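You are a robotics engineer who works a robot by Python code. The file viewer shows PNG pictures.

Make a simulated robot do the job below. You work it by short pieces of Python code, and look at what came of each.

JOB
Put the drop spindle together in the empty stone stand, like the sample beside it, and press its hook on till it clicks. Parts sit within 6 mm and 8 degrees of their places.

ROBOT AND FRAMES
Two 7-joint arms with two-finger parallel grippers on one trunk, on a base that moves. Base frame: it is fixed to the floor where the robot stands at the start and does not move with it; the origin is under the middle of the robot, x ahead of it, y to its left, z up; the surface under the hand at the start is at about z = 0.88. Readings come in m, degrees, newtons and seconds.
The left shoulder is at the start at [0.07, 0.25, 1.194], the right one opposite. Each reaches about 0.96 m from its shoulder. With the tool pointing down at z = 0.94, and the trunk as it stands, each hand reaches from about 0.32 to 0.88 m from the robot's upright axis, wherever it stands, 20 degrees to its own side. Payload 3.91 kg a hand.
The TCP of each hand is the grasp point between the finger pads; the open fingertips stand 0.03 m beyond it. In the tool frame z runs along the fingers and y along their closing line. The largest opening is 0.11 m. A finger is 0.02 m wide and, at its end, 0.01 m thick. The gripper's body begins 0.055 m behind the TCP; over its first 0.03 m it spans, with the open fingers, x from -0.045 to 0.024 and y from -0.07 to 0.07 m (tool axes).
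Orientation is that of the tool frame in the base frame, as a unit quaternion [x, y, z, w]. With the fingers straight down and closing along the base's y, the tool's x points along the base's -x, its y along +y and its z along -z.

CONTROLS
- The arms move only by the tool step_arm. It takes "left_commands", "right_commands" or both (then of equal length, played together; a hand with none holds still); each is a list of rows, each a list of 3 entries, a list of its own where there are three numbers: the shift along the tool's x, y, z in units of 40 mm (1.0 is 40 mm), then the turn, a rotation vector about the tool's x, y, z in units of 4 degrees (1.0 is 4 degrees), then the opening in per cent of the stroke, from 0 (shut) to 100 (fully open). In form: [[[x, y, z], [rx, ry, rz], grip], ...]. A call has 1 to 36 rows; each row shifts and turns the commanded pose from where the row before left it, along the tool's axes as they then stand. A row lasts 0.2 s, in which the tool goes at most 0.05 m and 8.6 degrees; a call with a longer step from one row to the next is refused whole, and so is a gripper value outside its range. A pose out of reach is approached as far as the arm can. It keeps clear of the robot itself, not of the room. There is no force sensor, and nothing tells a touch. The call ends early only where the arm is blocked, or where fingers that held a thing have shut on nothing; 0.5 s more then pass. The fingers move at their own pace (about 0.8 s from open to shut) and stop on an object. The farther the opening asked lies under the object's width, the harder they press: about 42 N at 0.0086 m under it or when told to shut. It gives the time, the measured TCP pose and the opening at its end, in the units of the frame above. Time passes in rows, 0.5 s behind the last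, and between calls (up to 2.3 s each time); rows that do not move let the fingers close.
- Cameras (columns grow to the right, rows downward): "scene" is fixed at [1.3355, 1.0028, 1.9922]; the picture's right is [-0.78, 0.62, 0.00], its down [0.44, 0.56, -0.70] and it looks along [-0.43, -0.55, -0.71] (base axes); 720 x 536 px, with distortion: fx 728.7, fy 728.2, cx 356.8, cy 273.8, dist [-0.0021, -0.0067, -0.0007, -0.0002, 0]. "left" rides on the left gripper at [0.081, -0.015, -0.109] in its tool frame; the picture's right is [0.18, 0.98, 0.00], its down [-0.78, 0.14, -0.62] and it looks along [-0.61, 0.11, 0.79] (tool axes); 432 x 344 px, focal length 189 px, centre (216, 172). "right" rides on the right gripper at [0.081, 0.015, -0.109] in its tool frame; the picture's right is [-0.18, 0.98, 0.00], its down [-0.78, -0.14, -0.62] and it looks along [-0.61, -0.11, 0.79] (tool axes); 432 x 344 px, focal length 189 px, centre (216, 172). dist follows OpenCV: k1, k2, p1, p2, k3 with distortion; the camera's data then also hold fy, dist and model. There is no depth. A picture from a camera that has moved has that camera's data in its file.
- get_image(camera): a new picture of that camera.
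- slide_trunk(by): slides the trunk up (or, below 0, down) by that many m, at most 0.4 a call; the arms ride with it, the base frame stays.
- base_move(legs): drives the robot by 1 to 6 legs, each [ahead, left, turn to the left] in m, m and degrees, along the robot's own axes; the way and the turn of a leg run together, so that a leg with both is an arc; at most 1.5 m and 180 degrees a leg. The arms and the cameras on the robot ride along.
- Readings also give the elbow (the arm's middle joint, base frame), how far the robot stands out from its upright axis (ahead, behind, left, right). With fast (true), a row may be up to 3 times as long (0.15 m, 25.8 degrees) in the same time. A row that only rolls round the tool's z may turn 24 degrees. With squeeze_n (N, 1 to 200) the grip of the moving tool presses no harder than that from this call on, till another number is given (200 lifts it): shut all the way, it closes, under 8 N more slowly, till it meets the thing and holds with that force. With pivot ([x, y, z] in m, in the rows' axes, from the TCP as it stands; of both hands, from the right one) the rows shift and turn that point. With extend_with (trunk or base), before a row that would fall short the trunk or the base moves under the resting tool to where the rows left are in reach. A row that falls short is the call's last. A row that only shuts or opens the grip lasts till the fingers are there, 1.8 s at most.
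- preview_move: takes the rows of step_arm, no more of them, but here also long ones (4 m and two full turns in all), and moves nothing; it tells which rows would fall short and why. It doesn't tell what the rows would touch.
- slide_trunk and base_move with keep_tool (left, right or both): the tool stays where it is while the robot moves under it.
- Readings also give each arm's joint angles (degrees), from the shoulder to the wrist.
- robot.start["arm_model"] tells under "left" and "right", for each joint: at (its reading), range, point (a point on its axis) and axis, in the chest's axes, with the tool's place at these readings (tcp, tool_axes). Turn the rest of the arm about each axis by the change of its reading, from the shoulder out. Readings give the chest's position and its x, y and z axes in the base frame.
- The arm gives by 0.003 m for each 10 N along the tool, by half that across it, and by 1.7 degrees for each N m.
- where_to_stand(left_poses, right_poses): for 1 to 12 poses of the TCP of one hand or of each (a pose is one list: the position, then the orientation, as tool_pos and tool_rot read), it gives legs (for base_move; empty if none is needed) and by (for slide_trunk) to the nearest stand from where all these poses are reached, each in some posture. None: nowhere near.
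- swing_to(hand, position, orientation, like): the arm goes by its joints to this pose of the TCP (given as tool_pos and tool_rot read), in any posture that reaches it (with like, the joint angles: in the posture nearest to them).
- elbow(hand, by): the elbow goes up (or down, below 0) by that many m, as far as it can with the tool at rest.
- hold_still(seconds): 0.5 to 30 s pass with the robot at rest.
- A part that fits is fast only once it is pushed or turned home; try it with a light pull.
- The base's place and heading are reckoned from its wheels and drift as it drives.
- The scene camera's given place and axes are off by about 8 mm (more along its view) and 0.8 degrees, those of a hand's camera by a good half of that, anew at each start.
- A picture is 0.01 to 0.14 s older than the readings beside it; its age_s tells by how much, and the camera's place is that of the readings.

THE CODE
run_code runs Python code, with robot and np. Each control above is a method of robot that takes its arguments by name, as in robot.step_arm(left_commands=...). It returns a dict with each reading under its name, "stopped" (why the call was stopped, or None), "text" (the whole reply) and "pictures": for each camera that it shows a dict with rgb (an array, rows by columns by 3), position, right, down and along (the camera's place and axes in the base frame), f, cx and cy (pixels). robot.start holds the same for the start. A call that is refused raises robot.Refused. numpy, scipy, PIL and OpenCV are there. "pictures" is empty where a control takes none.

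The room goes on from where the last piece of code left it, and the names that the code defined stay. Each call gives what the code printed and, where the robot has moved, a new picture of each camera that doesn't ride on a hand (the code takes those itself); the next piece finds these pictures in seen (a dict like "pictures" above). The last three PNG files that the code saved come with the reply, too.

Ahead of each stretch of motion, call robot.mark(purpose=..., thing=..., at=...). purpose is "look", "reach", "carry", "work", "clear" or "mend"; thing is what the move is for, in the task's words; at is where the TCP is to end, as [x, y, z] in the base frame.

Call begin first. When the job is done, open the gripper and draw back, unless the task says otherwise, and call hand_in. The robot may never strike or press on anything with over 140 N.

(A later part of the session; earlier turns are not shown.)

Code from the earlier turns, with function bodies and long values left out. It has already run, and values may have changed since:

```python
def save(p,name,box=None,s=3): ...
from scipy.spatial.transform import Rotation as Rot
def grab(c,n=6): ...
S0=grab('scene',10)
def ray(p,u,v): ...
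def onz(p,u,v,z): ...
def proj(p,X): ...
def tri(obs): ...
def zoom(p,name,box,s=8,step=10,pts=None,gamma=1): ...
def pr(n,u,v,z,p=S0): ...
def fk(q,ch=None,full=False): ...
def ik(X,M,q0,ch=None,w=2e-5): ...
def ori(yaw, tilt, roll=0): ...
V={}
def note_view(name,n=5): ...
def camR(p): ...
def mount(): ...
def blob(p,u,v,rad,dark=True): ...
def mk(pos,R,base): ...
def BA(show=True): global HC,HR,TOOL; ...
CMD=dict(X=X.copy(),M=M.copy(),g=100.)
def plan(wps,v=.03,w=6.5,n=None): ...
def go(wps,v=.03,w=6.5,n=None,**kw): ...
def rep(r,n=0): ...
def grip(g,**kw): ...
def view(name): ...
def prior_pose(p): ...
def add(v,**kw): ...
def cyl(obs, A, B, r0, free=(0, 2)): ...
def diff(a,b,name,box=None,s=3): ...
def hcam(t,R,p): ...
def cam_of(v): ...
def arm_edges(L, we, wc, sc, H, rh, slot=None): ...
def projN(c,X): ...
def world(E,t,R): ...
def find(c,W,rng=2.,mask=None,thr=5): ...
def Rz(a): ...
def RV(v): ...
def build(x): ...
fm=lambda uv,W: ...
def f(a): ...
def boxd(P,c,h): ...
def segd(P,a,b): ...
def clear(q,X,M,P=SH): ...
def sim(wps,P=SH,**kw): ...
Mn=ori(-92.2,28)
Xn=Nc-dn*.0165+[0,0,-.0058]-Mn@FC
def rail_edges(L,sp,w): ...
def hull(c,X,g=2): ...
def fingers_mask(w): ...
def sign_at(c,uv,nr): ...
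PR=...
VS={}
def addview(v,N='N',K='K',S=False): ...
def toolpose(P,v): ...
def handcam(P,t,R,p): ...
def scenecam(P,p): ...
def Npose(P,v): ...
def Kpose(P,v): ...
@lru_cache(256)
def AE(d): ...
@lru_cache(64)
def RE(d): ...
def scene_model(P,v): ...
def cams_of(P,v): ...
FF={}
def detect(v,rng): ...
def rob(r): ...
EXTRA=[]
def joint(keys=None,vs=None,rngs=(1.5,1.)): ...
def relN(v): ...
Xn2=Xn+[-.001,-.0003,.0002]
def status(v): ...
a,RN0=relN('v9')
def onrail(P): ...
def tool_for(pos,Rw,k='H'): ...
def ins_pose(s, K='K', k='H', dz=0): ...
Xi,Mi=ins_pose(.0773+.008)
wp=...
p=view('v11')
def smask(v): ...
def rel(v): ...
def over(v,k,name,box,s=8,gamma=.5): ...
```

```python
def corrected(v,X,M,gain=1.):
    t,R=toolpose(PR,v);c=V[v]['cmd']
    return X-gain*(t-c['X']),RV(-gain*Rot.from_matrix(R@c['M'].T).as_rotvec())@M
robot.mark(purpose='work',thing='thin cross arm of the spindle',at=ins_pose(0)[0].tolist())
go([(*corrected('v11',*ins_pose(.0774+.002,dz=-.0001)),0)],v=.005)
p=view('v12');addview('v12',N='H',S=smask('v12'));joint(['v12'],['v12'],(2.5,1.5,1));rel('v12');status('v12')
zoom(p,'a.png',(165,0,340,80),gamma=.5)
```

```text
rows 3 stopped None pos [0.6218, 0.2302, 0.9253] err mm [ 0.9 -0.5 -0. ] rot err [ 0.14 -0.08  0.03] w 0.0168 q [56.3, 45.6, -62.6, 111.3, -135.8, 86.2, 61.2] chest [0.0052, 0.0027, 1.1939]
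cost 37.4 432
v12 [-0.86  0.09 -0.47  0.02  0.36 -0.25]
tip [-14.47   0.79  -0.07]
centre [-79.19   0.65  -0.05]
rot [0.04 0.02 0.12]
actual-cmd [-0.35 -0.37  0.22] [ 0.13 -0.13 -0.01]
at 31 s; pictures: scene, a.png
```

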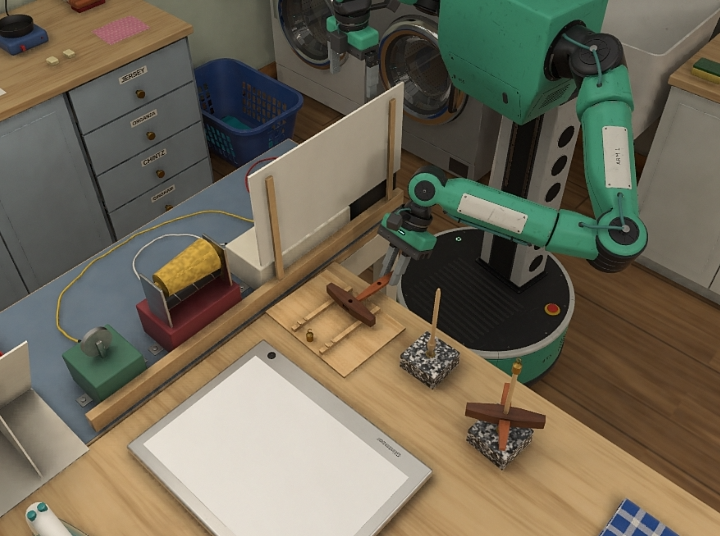

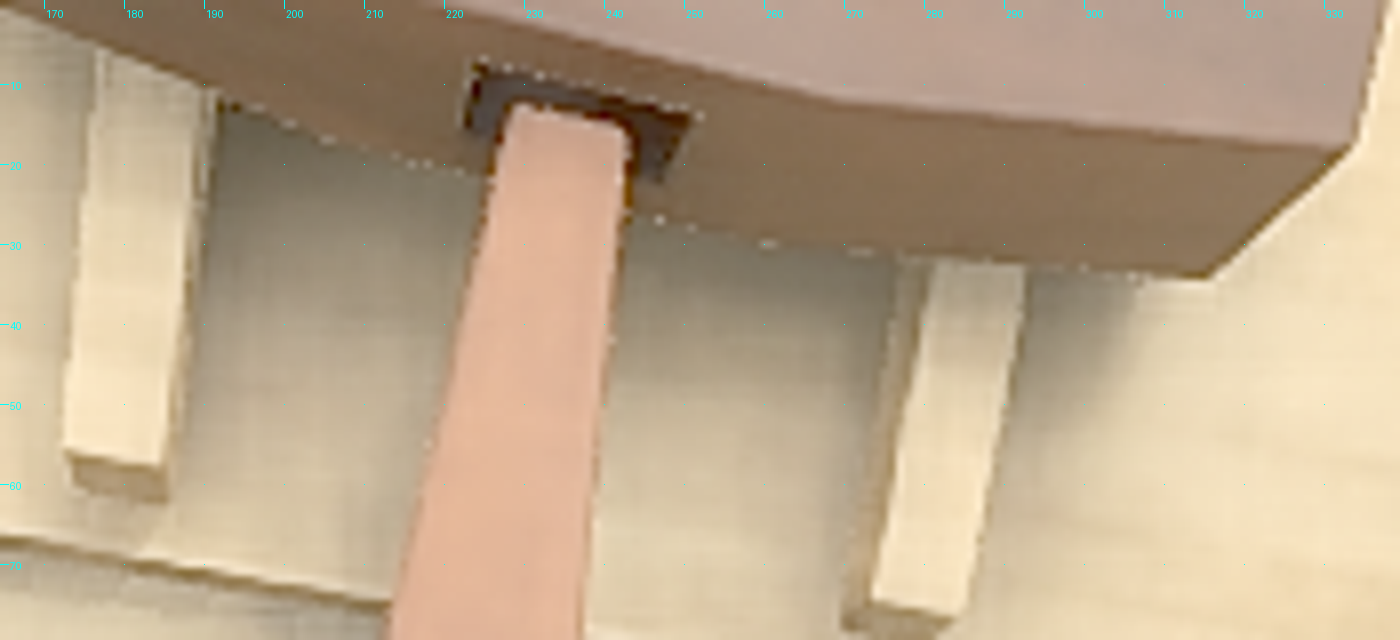

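```python
go([(*corrected('v12',*ins_pose(.0774-.008,dz=-.0001)),0)],v=.004)
def chk(v,K0='K'):
    p=view(v);PR['K'+v]=PR[K0].copy();addview(v,N='H',K='K'+v,S=smask(v));joint([v,'K'+v],[v],(2.5,1.5,1));rel(v);status(v);return p
p=chk('v13');zoom(p,'a.png',(120,0,350,130),6,gamma=.6);zoom(p['S'],'b.png',(315,265,400,335),10,gamma=.8)
```

```text
rows 5 stopped None pos [0.6305, 0.2304, 0.9255] err mm [-0.2 -0.4  0.3] rot err [ 0.17 -0.06  0.15] w 0.0168 q [56.8, 44.8, -62.5, 109.4, -135.6, 85.9, 60.3] chest [0.0053, 0.0026, 1.1939]
cost 34.6 419
v13 [-0.09 -0.45  0.49 -0.09 -0.11  0.  ]
Kv13 [ 739.51  238.6  1642.38]
tip [-4.52 -0.43  0.17]
centre [-69.24  -0.58   0.15]
rot [ 0.11 -0.01  0.13]
actual-cmd [-0.07 -1.03  0.46] [ 0.25 -0.13  0.1 ]
at 32 s; pictures: scene, a.png, b.png
```

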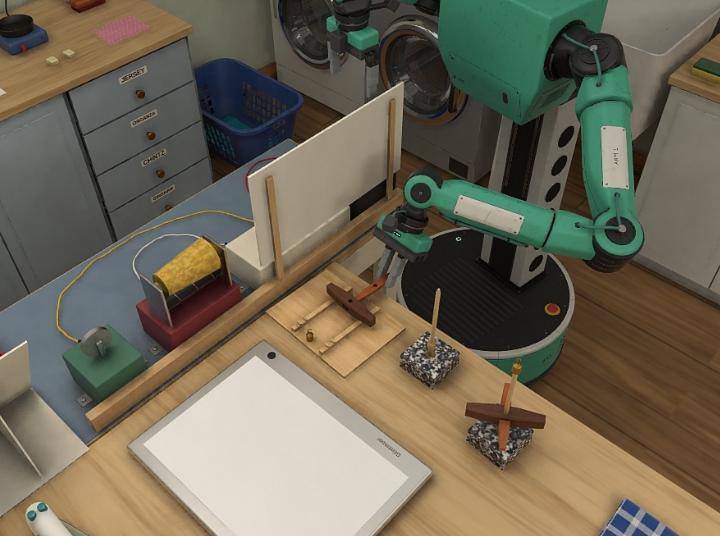

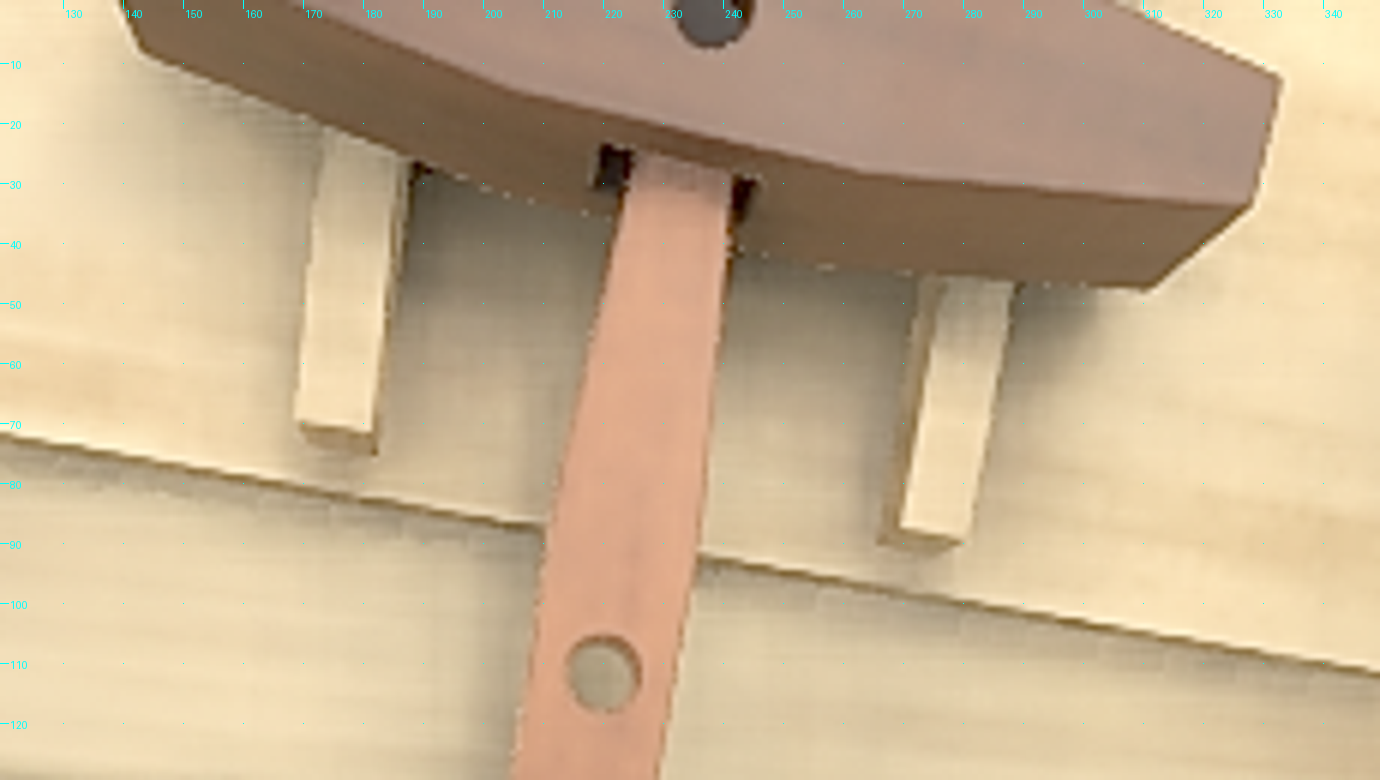

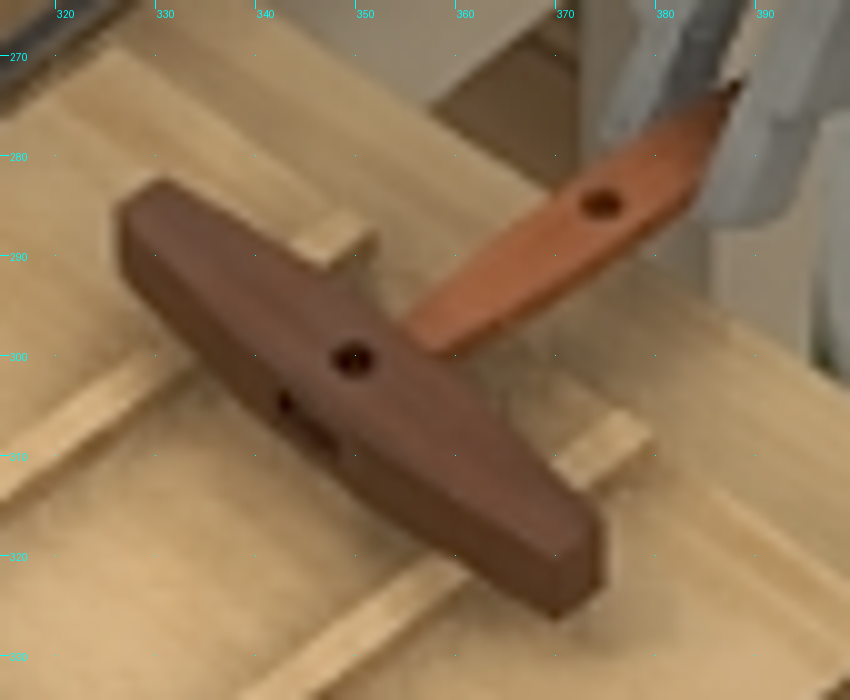

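```python
Xa,Ma=corrected('v13',*ins_pose(.035,dz=-.0001));Xa[1]-=.0003
go([(Xa,Ma,0)],v=.005)
p=chk('v14');zoom(p,'a.png',(120,0,350,150),6,gamma=.6)
```

```text
rows 9 stopped None pos [0.6646, 0.2331, 0.9254] err mm [-0.1 -0.6  0.4] rot err [-0.08  0.17  0.28] w 0.0168 q [58.3, 42.4, -62.1, 102.8, -134.6, 84.0, 56.7] chest [0.0053, 0.0025, 1.1939]
cost 30.7 415
v14 [-0.2  -0.6  -0.08 -0.14 -0.3  -0.22]
Kv14 [ 740.21  238.65 1640.89]
tip [28.4  -0.49 -0.7 ]
centre [-36.32  -0.76  -0.35]
rot [-0.3   0.31  0.25]
actual-cmd [-0.45 -1.46  0.42] [-0.08  0.15  0.23]
at 34 s; pictures: scene, a.png
```

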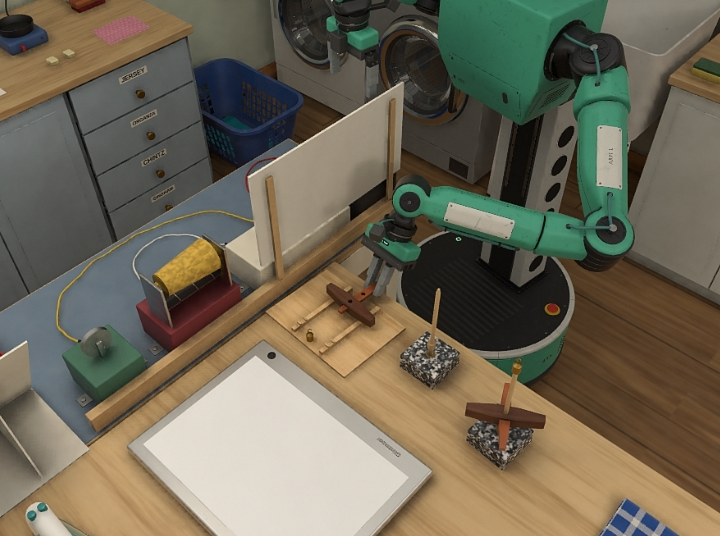

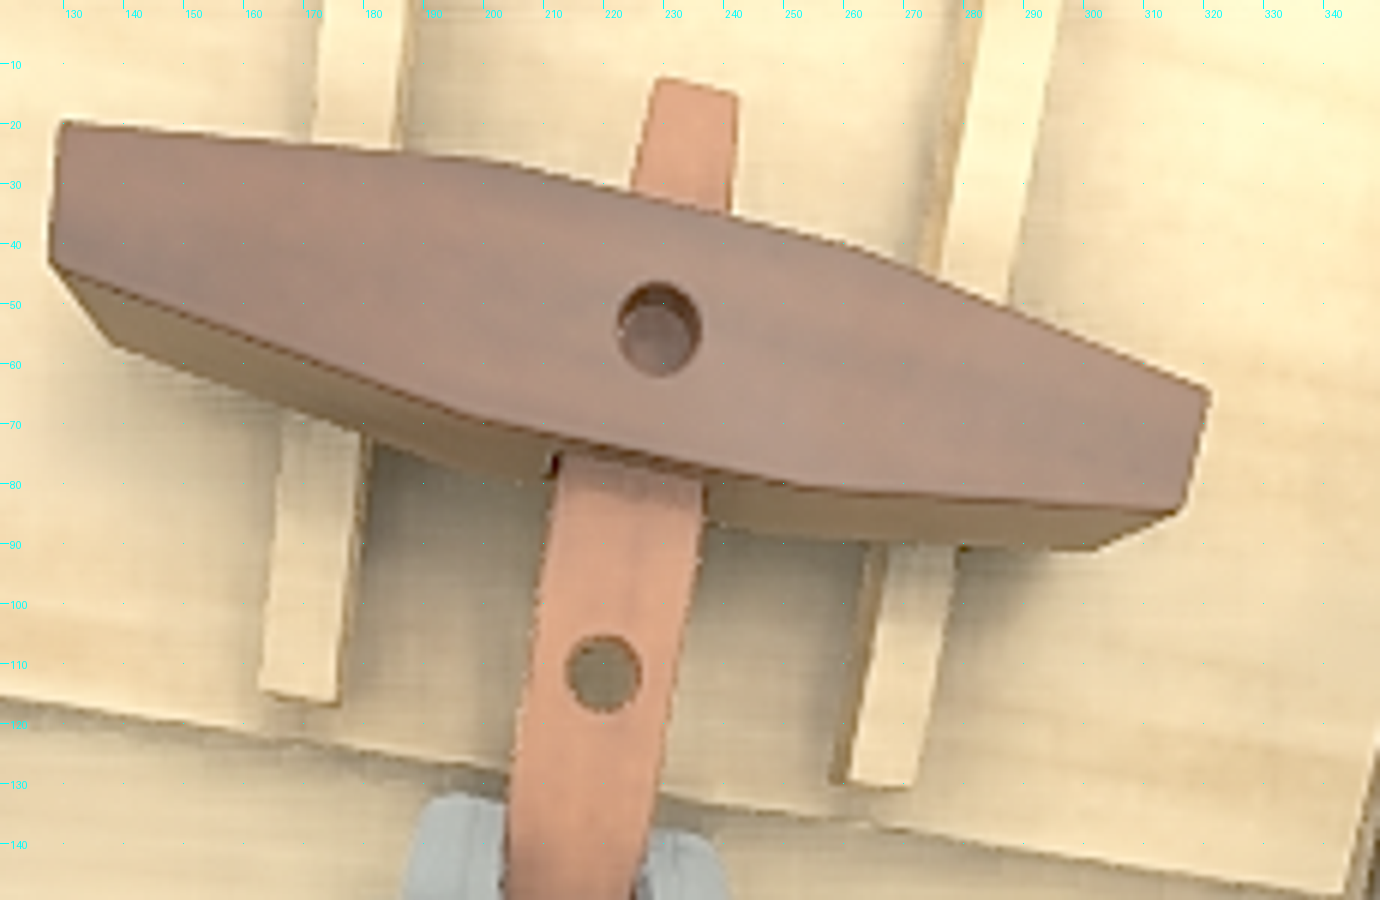

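```python
go([(*corrected('v14',*ins_pose(.030,'Kv14',dz=-.0001)),0),(*corrected('v14',*ins_pose(.003,'Kv14',dz=-.0001)),0)],v=.005)
p=chk('v15','Kv14');zoom(p,'a.png',(110,30,340,180),6,gamma=.7)
```

```text
rows 9 stopped None pos [0.6967, 0.2357, 0.9261] err mm [-1.1 -1.1  1.1] rot err [-0.15  0.24 -0.  ] w 0.0168 q [60.0, 40.0, -62.2, 96.5, -134.2, 82.1, 52.7] chest [0.0055, 0.0025, 1.1939]
cost 27.5 279
v15 [ 0.1  -0.16 -0.03  0.18 -0.26 -0.5 ]
Kv15 [ 736.04  238.96 1661.9 ]
tip [65.73 -1.83 -0.2 ]
centre [ 1.03 -0.2  -0.11]
rot [-0.01  0.08 -1.44]
actual-cmd [-0.57 -0.88  0.47] [-0.1   0.24 -0.01]
at 36 s; pictures: scene, a.png
```

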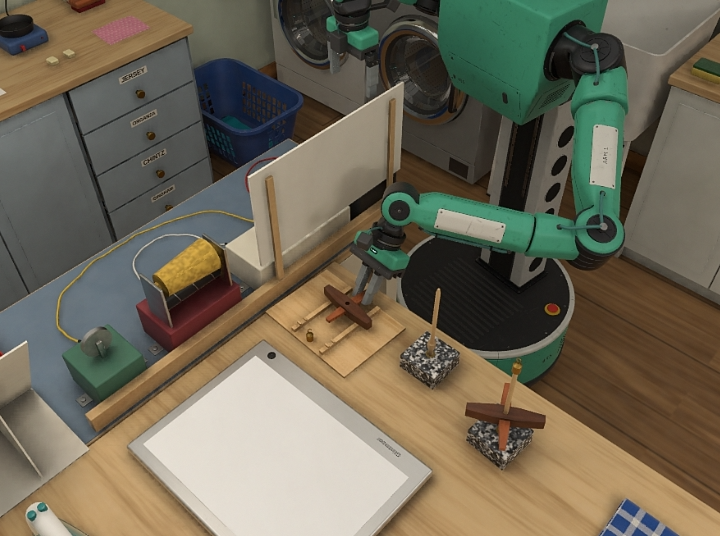

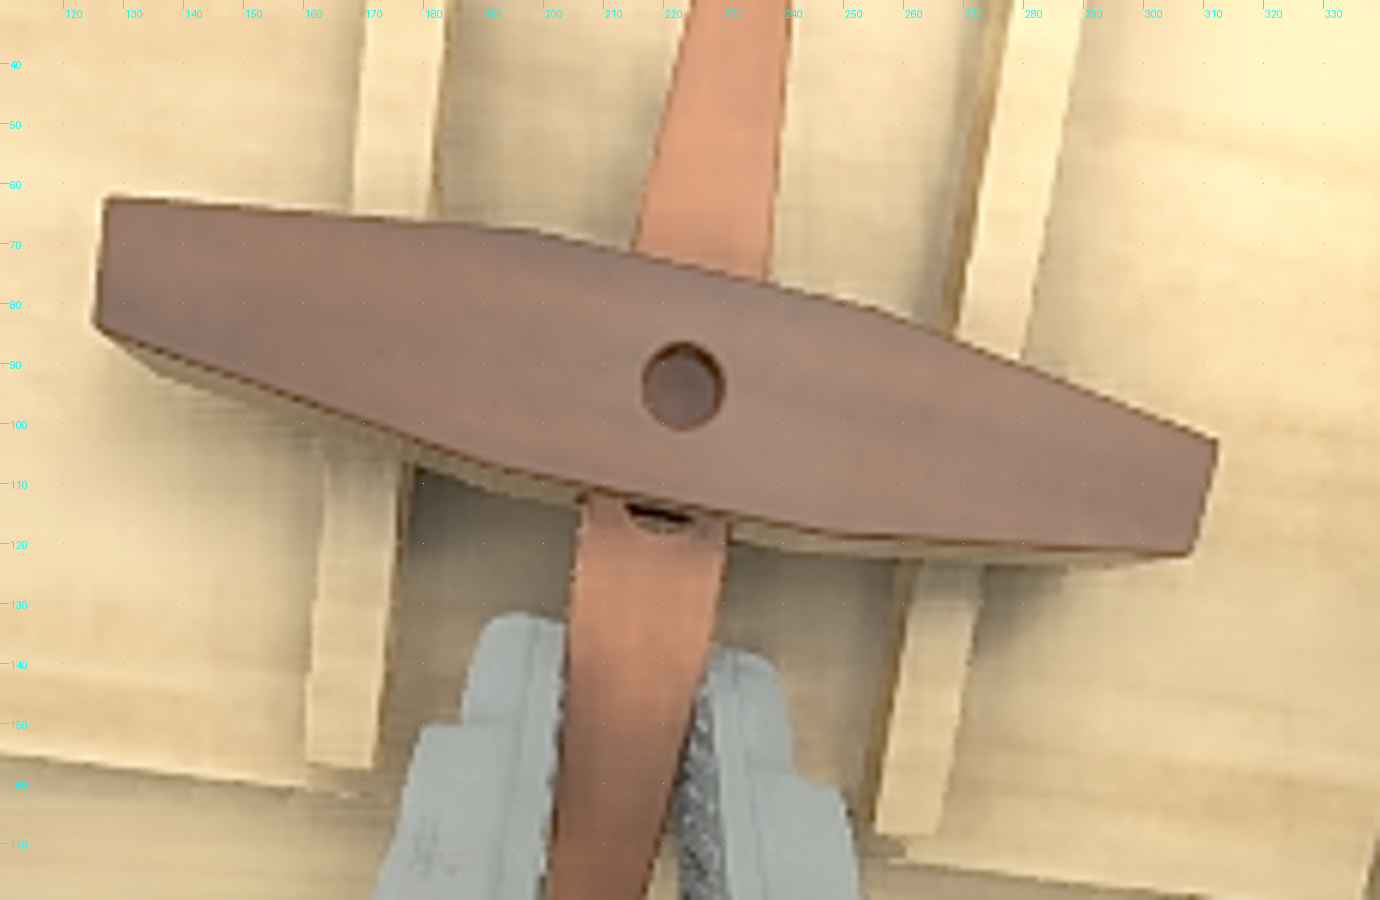

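```python
def refit(v,uv):
    c=handcam(PR,*toolpose(PR,v),V[v]);PR['K'+v][:2]=onz(c,*uv,PR['zr'][0]+PR['Kd'][4])[:2];PR['K'+v][2]=1.641
    joint([v,'K'+v],[v],(3,2,1.5,1));rel(v);status(v)
refit('v15',(223.4,93.8));over('v15','h','a.png',(110,30,340,180),6,.7);over('v15','s','b.png',(310,270,390,340),12,.8)
```

```text
cost 30.8 377
v15 [-0.1  -0.2  -0.19  0.1  -0.37 -0.47]
Kv15 [ 748.07  239.6  1618.43]
tip [53.51  0.93 -0.34]
centre [-11.2   -0.26  -0.26]
rot [-0.02  0.08  1.05]
actual-cmd [-0.77 -0.93  0.32] [-0.1   0.23 -0.01]
at 36 s; pictures: a.png, b.png
```

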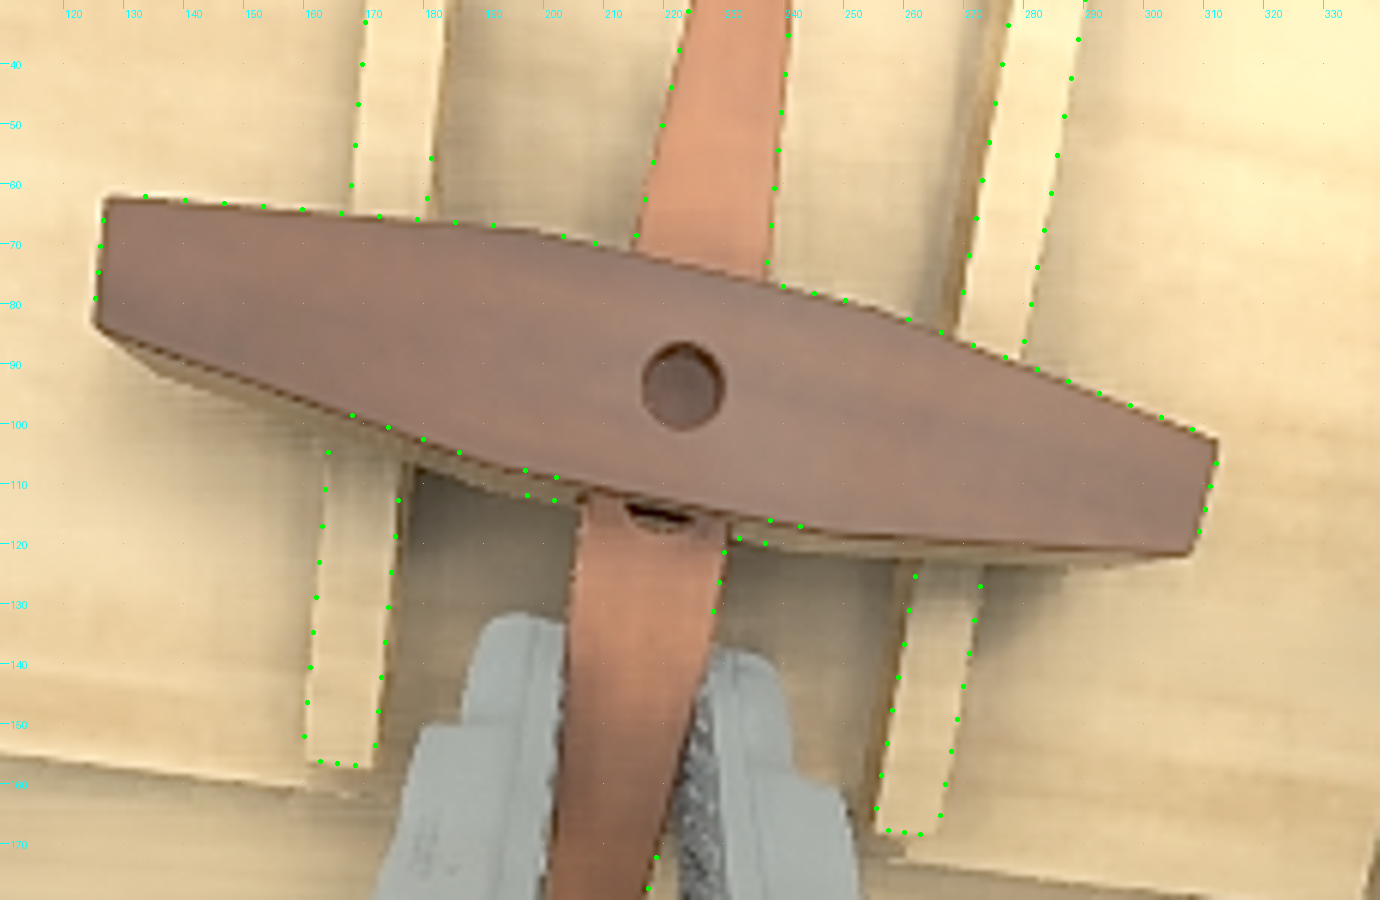

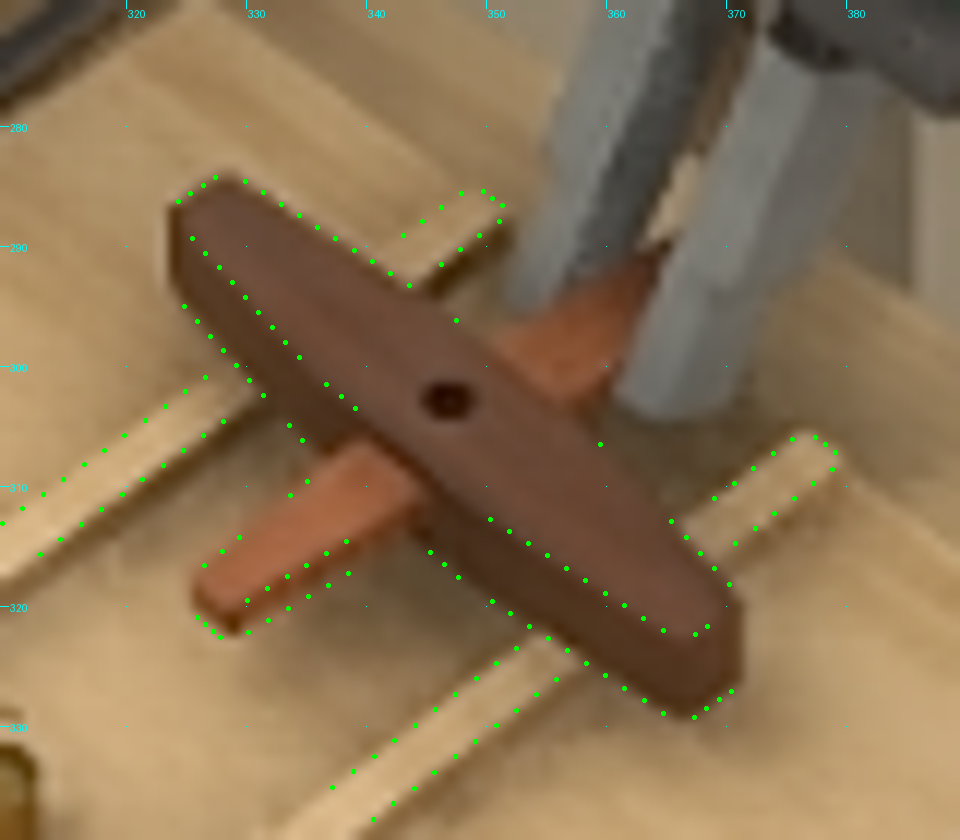

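```python
def chk(v,K0):
    p=view(v);addview(v,N='H',K='K'+v,S=smask(v));best=[]
    for s in np.arange(-.003,.016,.001):
        k=PR[K0].copy();k[:2]+=s*np.array([np.sin(k[2]),-np.cos(k[2])]);PR['K'+v]=k
        best.append((len(find(cams_of(PR,v)['h'],scene_model(PR,v)[0],1.,None,15)[0]),s,k))
    PR['K'+v]=max(best,key=lambda a:a[0])[2];joint([v,'K'+v],[v],(2.5,1.5,1));rel(v);status(v);return p
go([(*corrected('v15',*ins_pose(.0002,'Kv15',dz=0)),0)],v=.003)
p=chk('v16','Kv15');zoom(p,'a.png',(110,30,340,180),6,gamma=.7)
```

```text
rows 6 stopped None pos [0.7097, 0.2364, 0.9255] err mm [ 1.  -1.9  0.3] rot err [-0.02 -0.26  0.02] w 0.0168 q [60.5, 39.4, -62.1, 94.3, -134.0, 80.6, 50.5] chest [0.0056, 0.0025, 1.1939]
cost 31.0 365
v16 [-0.37  0.09  0.11  0.19 -0.28 -0.14]
Kv16 [ 750.69  239.37 1597.55]
tip [62.82  1.51  1.07]
centre [-1.89  0.18  0.54]
rot [ 0.1  -0.47  1.19]
actual-cmd [ 0.01 -1.05  0.53] [ 0.01 -0.24 -0.02]
at 38 s; pictures: scene, a.png
```

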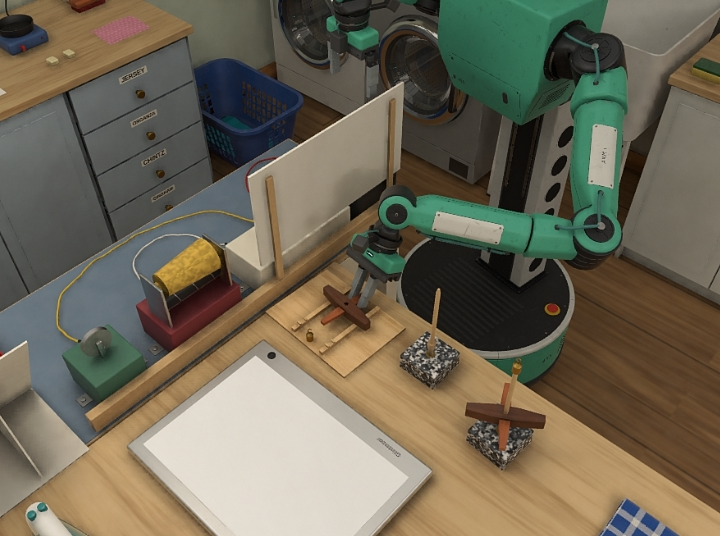

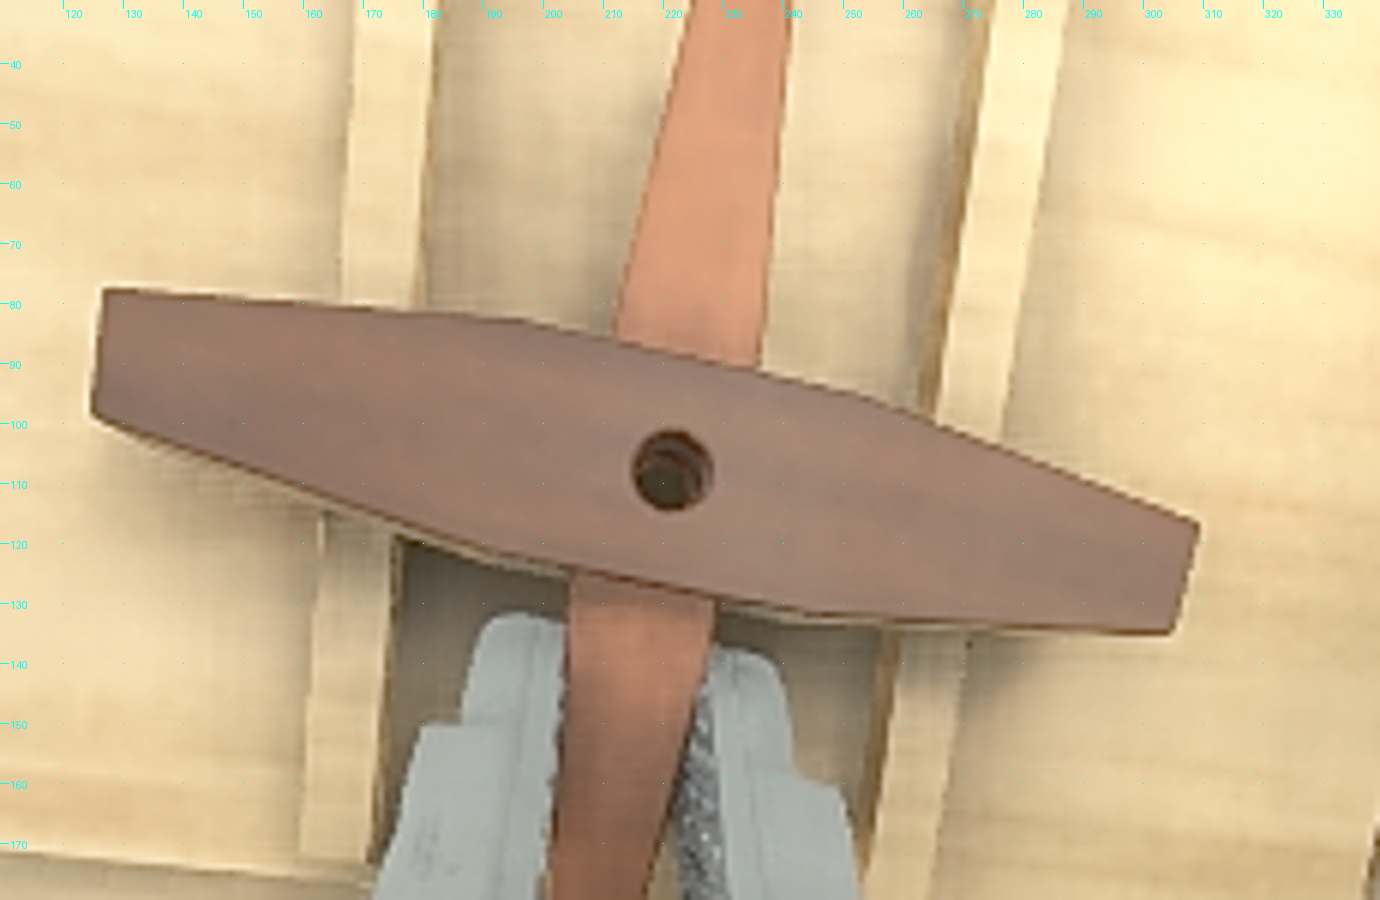

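```python
Xa=CMD['X'].copy()
go([(Xa+[.0003,0,-.0005],CMD['M'],0),(Xa+[.002,.0001,-.0006],CMD['M'],0)],n=4)
p=chk('v17','Kv16');zoom(p,'a.png',(180,70,260,150),12,gamma=.5)
```

```text
rows 4 stopped None pos [0.7104, 0.2367, 0.9252] err mm [-0.3 -1.7  0.6] rot err [-0.02 -0.26  0.02] w 0.0168 q [60.5, 39.3, -62.1, 94.1, -134.1, 80.5, 50.4] chest [0.0055, 0.0025, 1.1939]
cost 30.7 361
v17 [-0.46 -0.27 -0.    0.07 -0.26 -0.17]
Kv17 [ 752.04  239.68 1594.75]
tip [62.86  1.48  0.73]
centre [-1.84 -0.06  0.17]
rot [ 0.07 -0.49  1.36]
actual-cmd [-0.6  -1.06  0.75] [-0.02 -0.26 -0.  ]
at 39 s; pictures: scene, a.png
```

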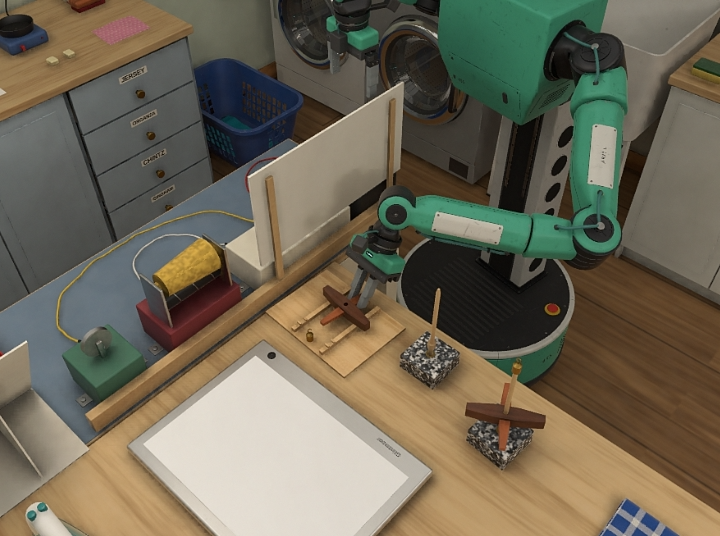

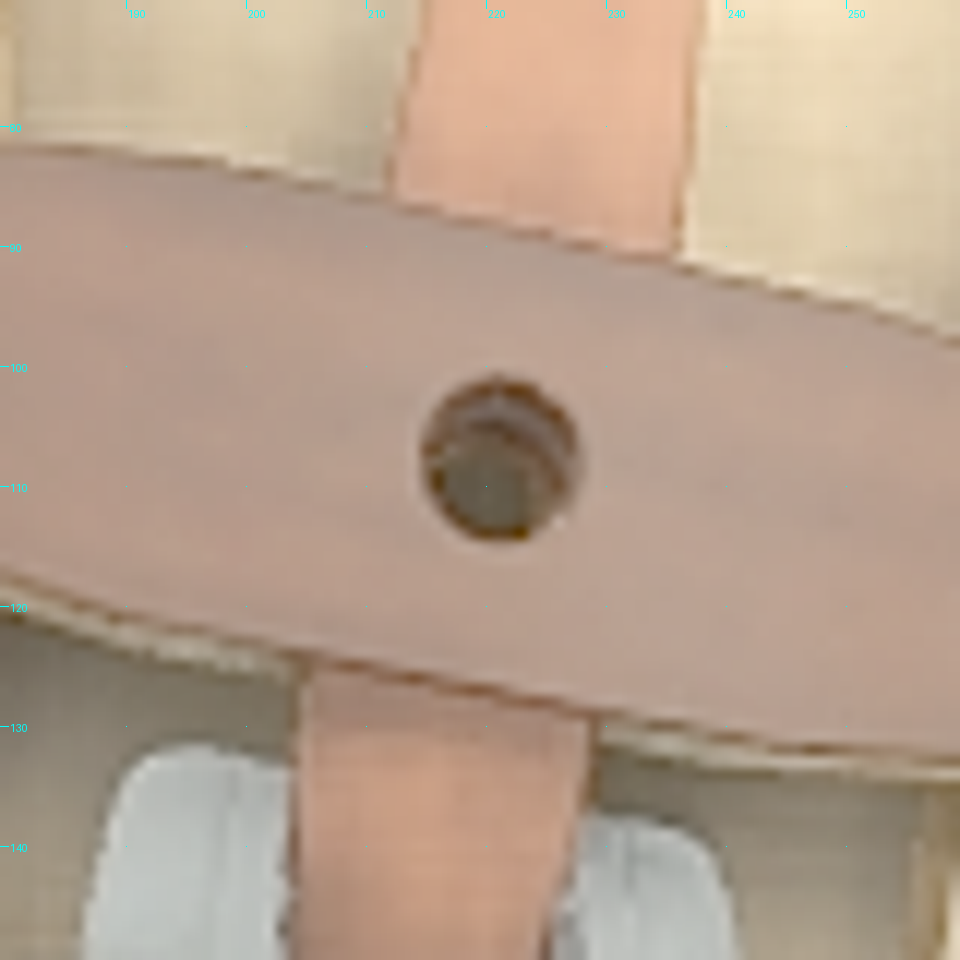

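```python
Xa=CMD['X'].copy()
go([(Xa+[.0002,0,-.0007],CMD['M'],0),(Xa+[.002,.0001,-.0008],CMD['M'],0)],n=4)
p=chk('v18','Kv17');zoom(p,'a.png',(180,70,260,150),12,gamma=.5)
zoom(p['S'],'b.png',(405,275,475,375),10,gamma=.7,pts=[proj(scenecam(PR,S0),np.r_[PR['p_stand'][:2],z]) for z in (.915,.95,1.096)])
```

```text
rows 4 stopped None pos [0.713, 0.2377, 0.9251] err mm [ 0.3 -0.8  1.3] rot err [-0.02 -0.26  0.02] w 0.0168 q [60.5, 39.2, -62.1, 93.6, -134.1, 80.2, 50.2] chest [0.0054, 0.0024, 1.1939]
cost 29.2 359
v18 [-0.38 -0.3   0.27  0.03 -0.31 -0.19]
Kv18 [ 752.43  239.6  1598.58]
tip [64.66  1.45  0.39]
centre [-0.05  0.22 -0.21]
rot [ 0.05 -0.53  1.08]
actual-cmd [-0.44 -0.87  1.13] [-0.03 -0.3  -0.06]
at 41 s; pictures: scene, a.png, b.png
```

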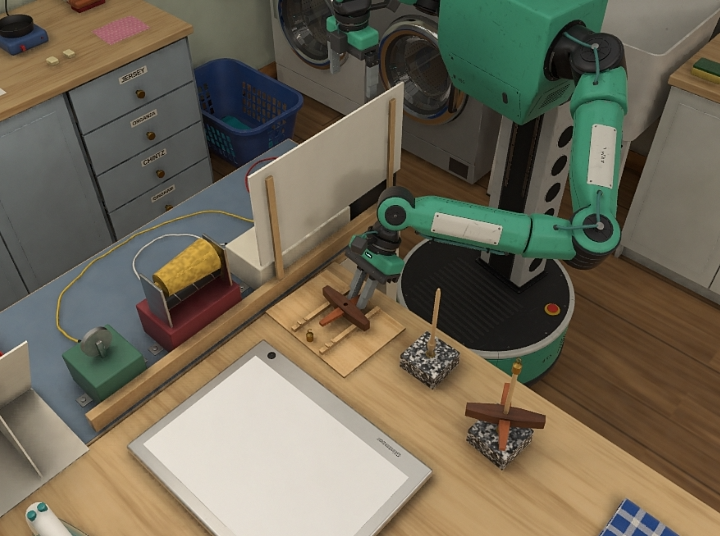

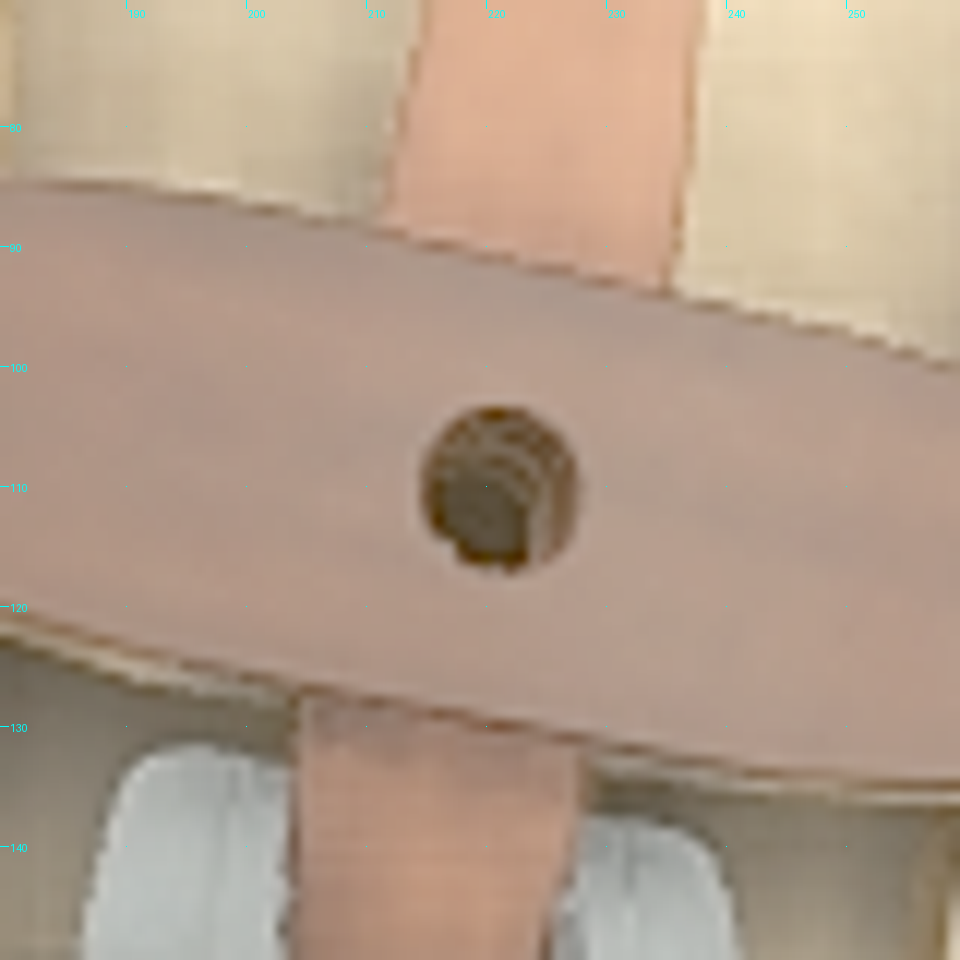

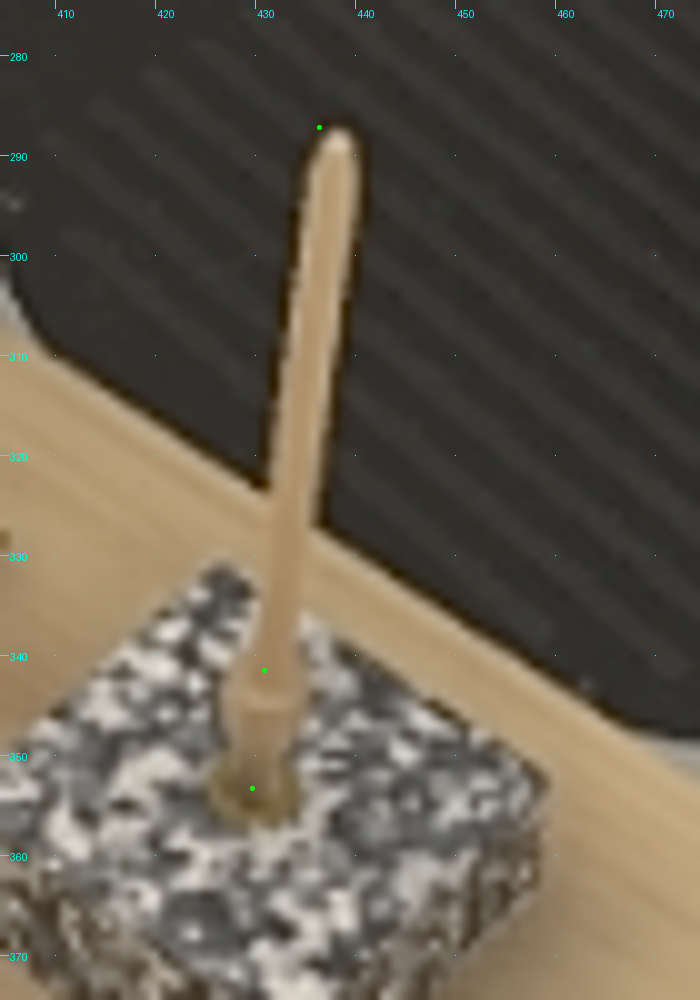

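```python
cs=scenecam(PR,S0)
a,b=onz(cs,507,382.5,.964),onz(cs,501.5,447,.964);print(a,b,np.degrees(np.arctan2(*(b-a)[1::-1])))
a,b=onz(cs,466,404.5,.97),onz(cs,545,418.5,.97);ys=np.degrees(np.arctan2(*(b-a)[1::-1]))-90;print(a,b,ys)
Tip=onz(cs,438.2,288.3,1.096);print(Tip)
def cross_pose(c,yaw=ys,k='H'): return tool_for(np.array(c),Rz(yaw+180),k)
Xc,Mc=cross_pose(Tip+[-.006,-.04,.026])
X0=CMD['X'].copy();M0=CMD['M']
wp=[(X0+[-.002,.002,.03],M0,0),(*cross_pose([.728,.30,1.06],18),0),(Xc,Mc,0)]
sim(wp,v=.02,w=4)
robot.mark(purpose='carry',thing='crossed arms of the spindle',at=cross_pose([*Tip[:2],.964])[0].tolist())
go(wp,v=.02,w=4)
p=view('v19');save(p,'a.png');zoom(p['S'],'b.png',(370,220,500,330),8,gamma=.7)
```

```text
[0.6759 0.5919 0.964 ] [0.7757 0.6724 0.964 ] 38.894519040055556
[0.7654 0.5815 0.97  ] [0.6849 0.6831 0.97  ] 38.39099880973356
[0.7062 0.439  1.096 ]
0 [0.712 0.239 0.931] [  61.   39.  -62.   93. -133.   81.   49.] 0.0 {'fore': 164, 'wrist': 154, 'body': 127, 'fing': 167, 'cam': 166}
2 [0.71  0.242 0.965] [  63.   40.  -61.   95. -131.   84.   49.] 0.0 {'fore': 163, 'wrist': 152, 'body': 123, 'fing': 163, 'cam': 162}
4 [0.705 0.251 1.002] [  66.   40.  -59.   96. -130.   88.   51.] 0.0 {'fore': 168, 'wrist': 147, 'body': 115, 'fing': 153, 'cam': 156}
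6 [0.698 0.266 1.038] [  69.   41.  -58.   97. -129.   94.   55.] 0.0 {'fore': 176, 'wrist': 145, 'body': 103, 'fing': 136, 'cam': 153}
8 [0.691 0.283 1.07 ] [  71.   42.  -56.   98. -128.   99.   59.] 0.0 {'fore': 185, 'wrist': 146, 'body': 98, 'fing': 116, 'cam': 156}
10 [0.685 0.305 1.095] [  73.   43.  -55.   98. -127.  103.   63.] 0.0 {'fore': 193, 'wrist': 146, 'body': 101, 'fing': 94, 'cam': 160}
12 [0.678 0.335 1.118] [  75.   45.  -54.   97. -127.  107.   66.] 0.0 {'fore': 200, 'wrist': 144, 'body': 111, 'fing': 66, 'cam': 166}
14 [0.671 0.367 1.134] [  76.   47.  -53.   97. -127.  110.   69.] 0.0 {'fore': 205, 'wrist': 142, 'body': 121, 'fing': 48, 'cam': 175}
15 [0.669 0.374 1.137] [  76.   47.  -53.   96. -127.  111.   70.] 0.0 {'fore': 206, 'wrist': 141, 'body': 123, 'fing': 47, 'cam': 177}
every row is in reach
rows 16 stopped None pos [0.6697, 0.3725, 1.1367] err mm [ 0.6 -1.5 -0.6] rot err [-0.21  0.1   0.  ] w 0.0168 q [82.7, 50.1, -62.1, 96.9, -121.4, 106.7, 73.6] chest [0.004, 0.0003, 1.1897]
at 45 s; pictures: scene, a.png, b.png
```

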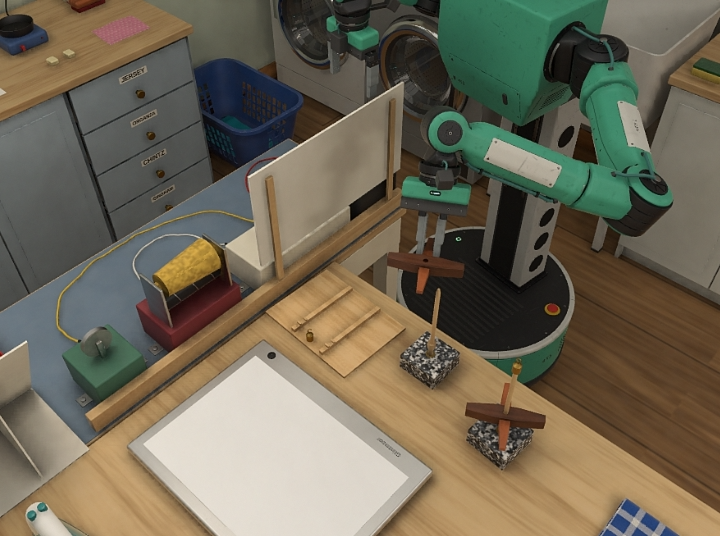

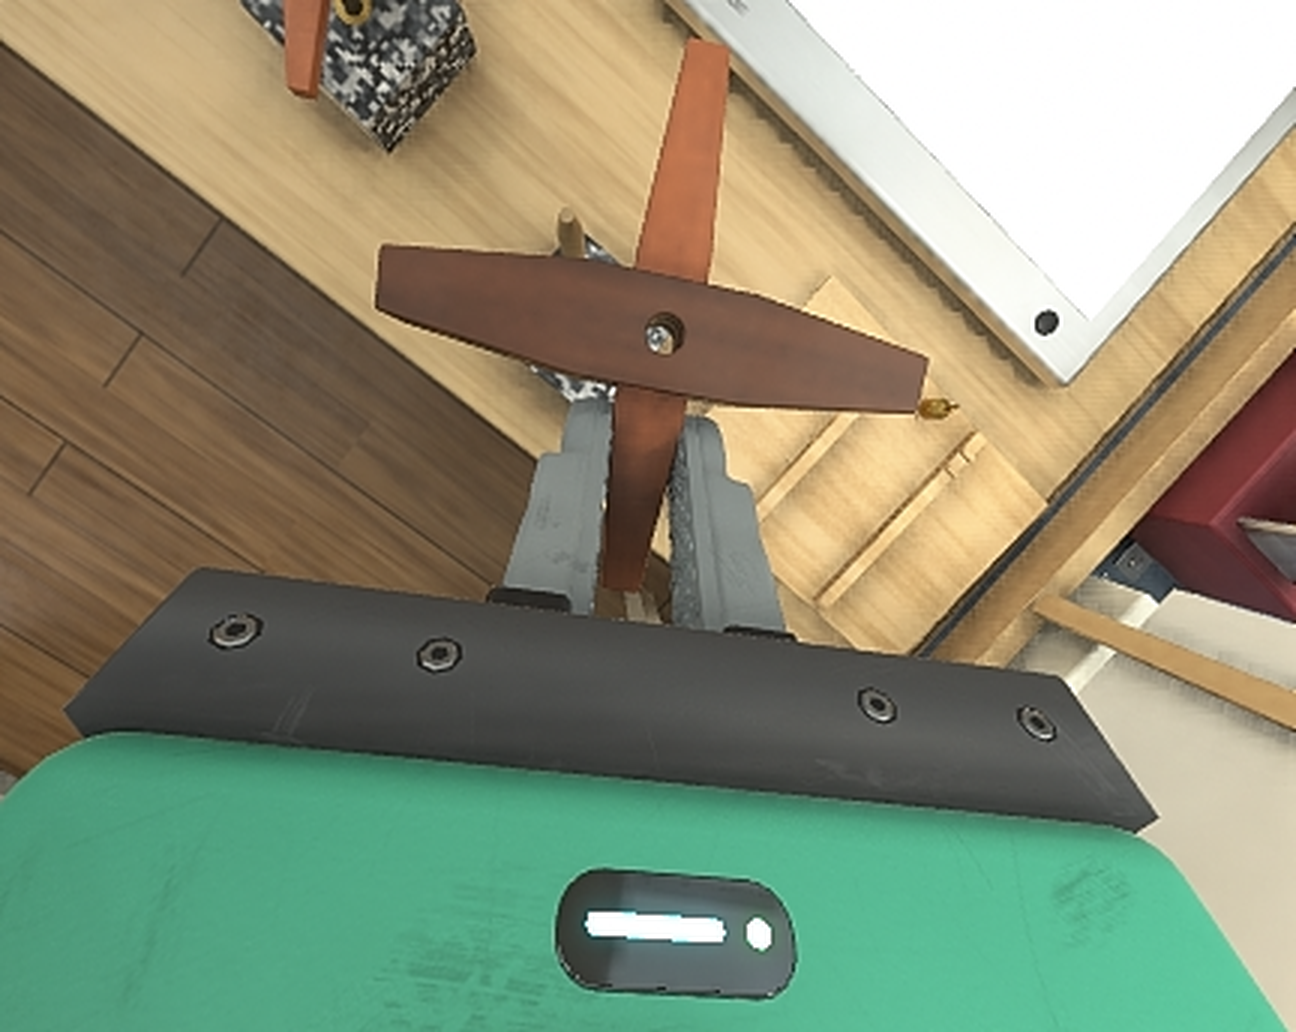

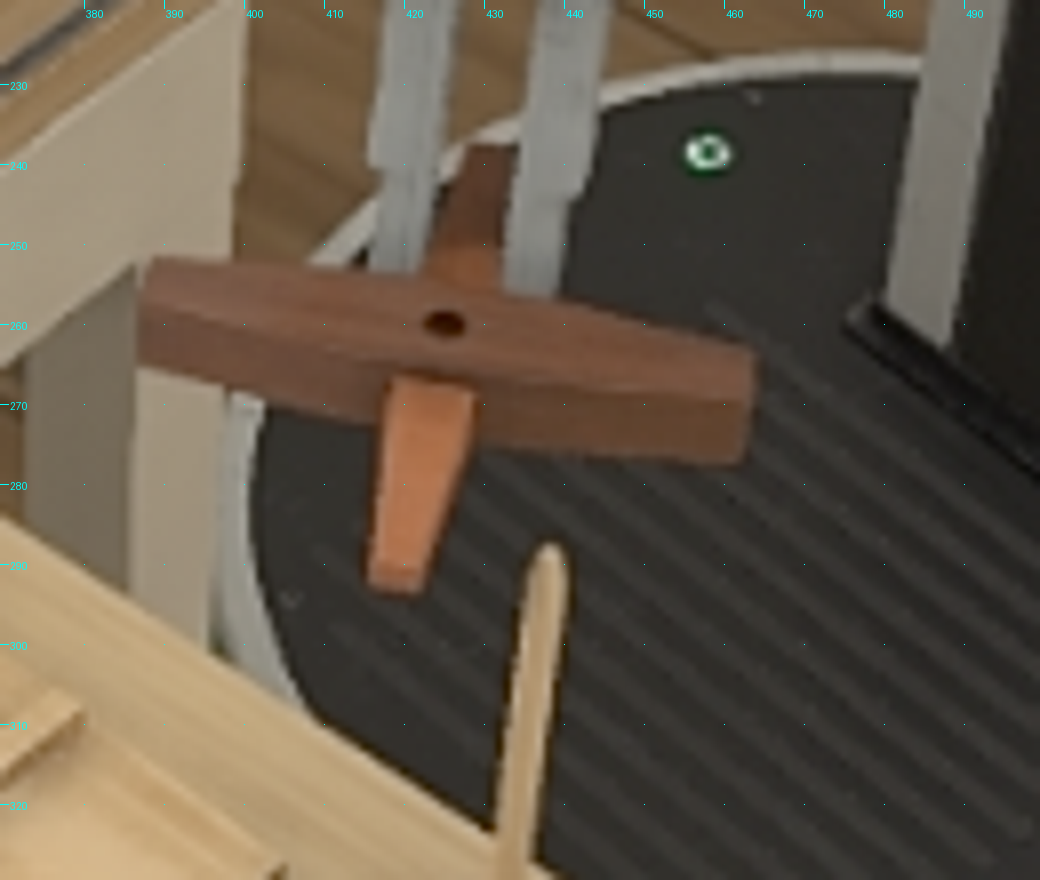

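```python
p=V['v19'];zoom(p,'a.png',(165,55,245,135),12,gamma=.7);diff(V['v18'],p,'b.png',(110,0,330,210),5)
t,R=prior_pose(p);ch=handcam(PR,t,R,p)
hS=blob(p['S'],425,259.8,3.3);print(hS)
hole,e=tri([(ch,221.2,110.6),(cs,*hS)]);print(hole,e,'model',t+R@PR['H'][:3]+[0,0,.006])
print(tri([(ch,188.3,70.6),(cs,438.2,288.4)]))
print(proj(ch,PR['p_button']),blob(p,348.5,107,6.5))
```

```text
(np.float64(425.18), np.float64(260.05))
[0.7006 0.3982 1.1283] [array([0.1, 0. ]), array([0.1, 0. ])] model [0.7005 0.3984 1.1277]
(array([0.707 , 0.44  , 1.0971]), [array([0.2, 0. ]), array([0.1, 0. ])])
[348.8071 107.181 ] (np.float64(348.39), np.float64(107.11))
at 45 s; pictures: a.png, b.png
```

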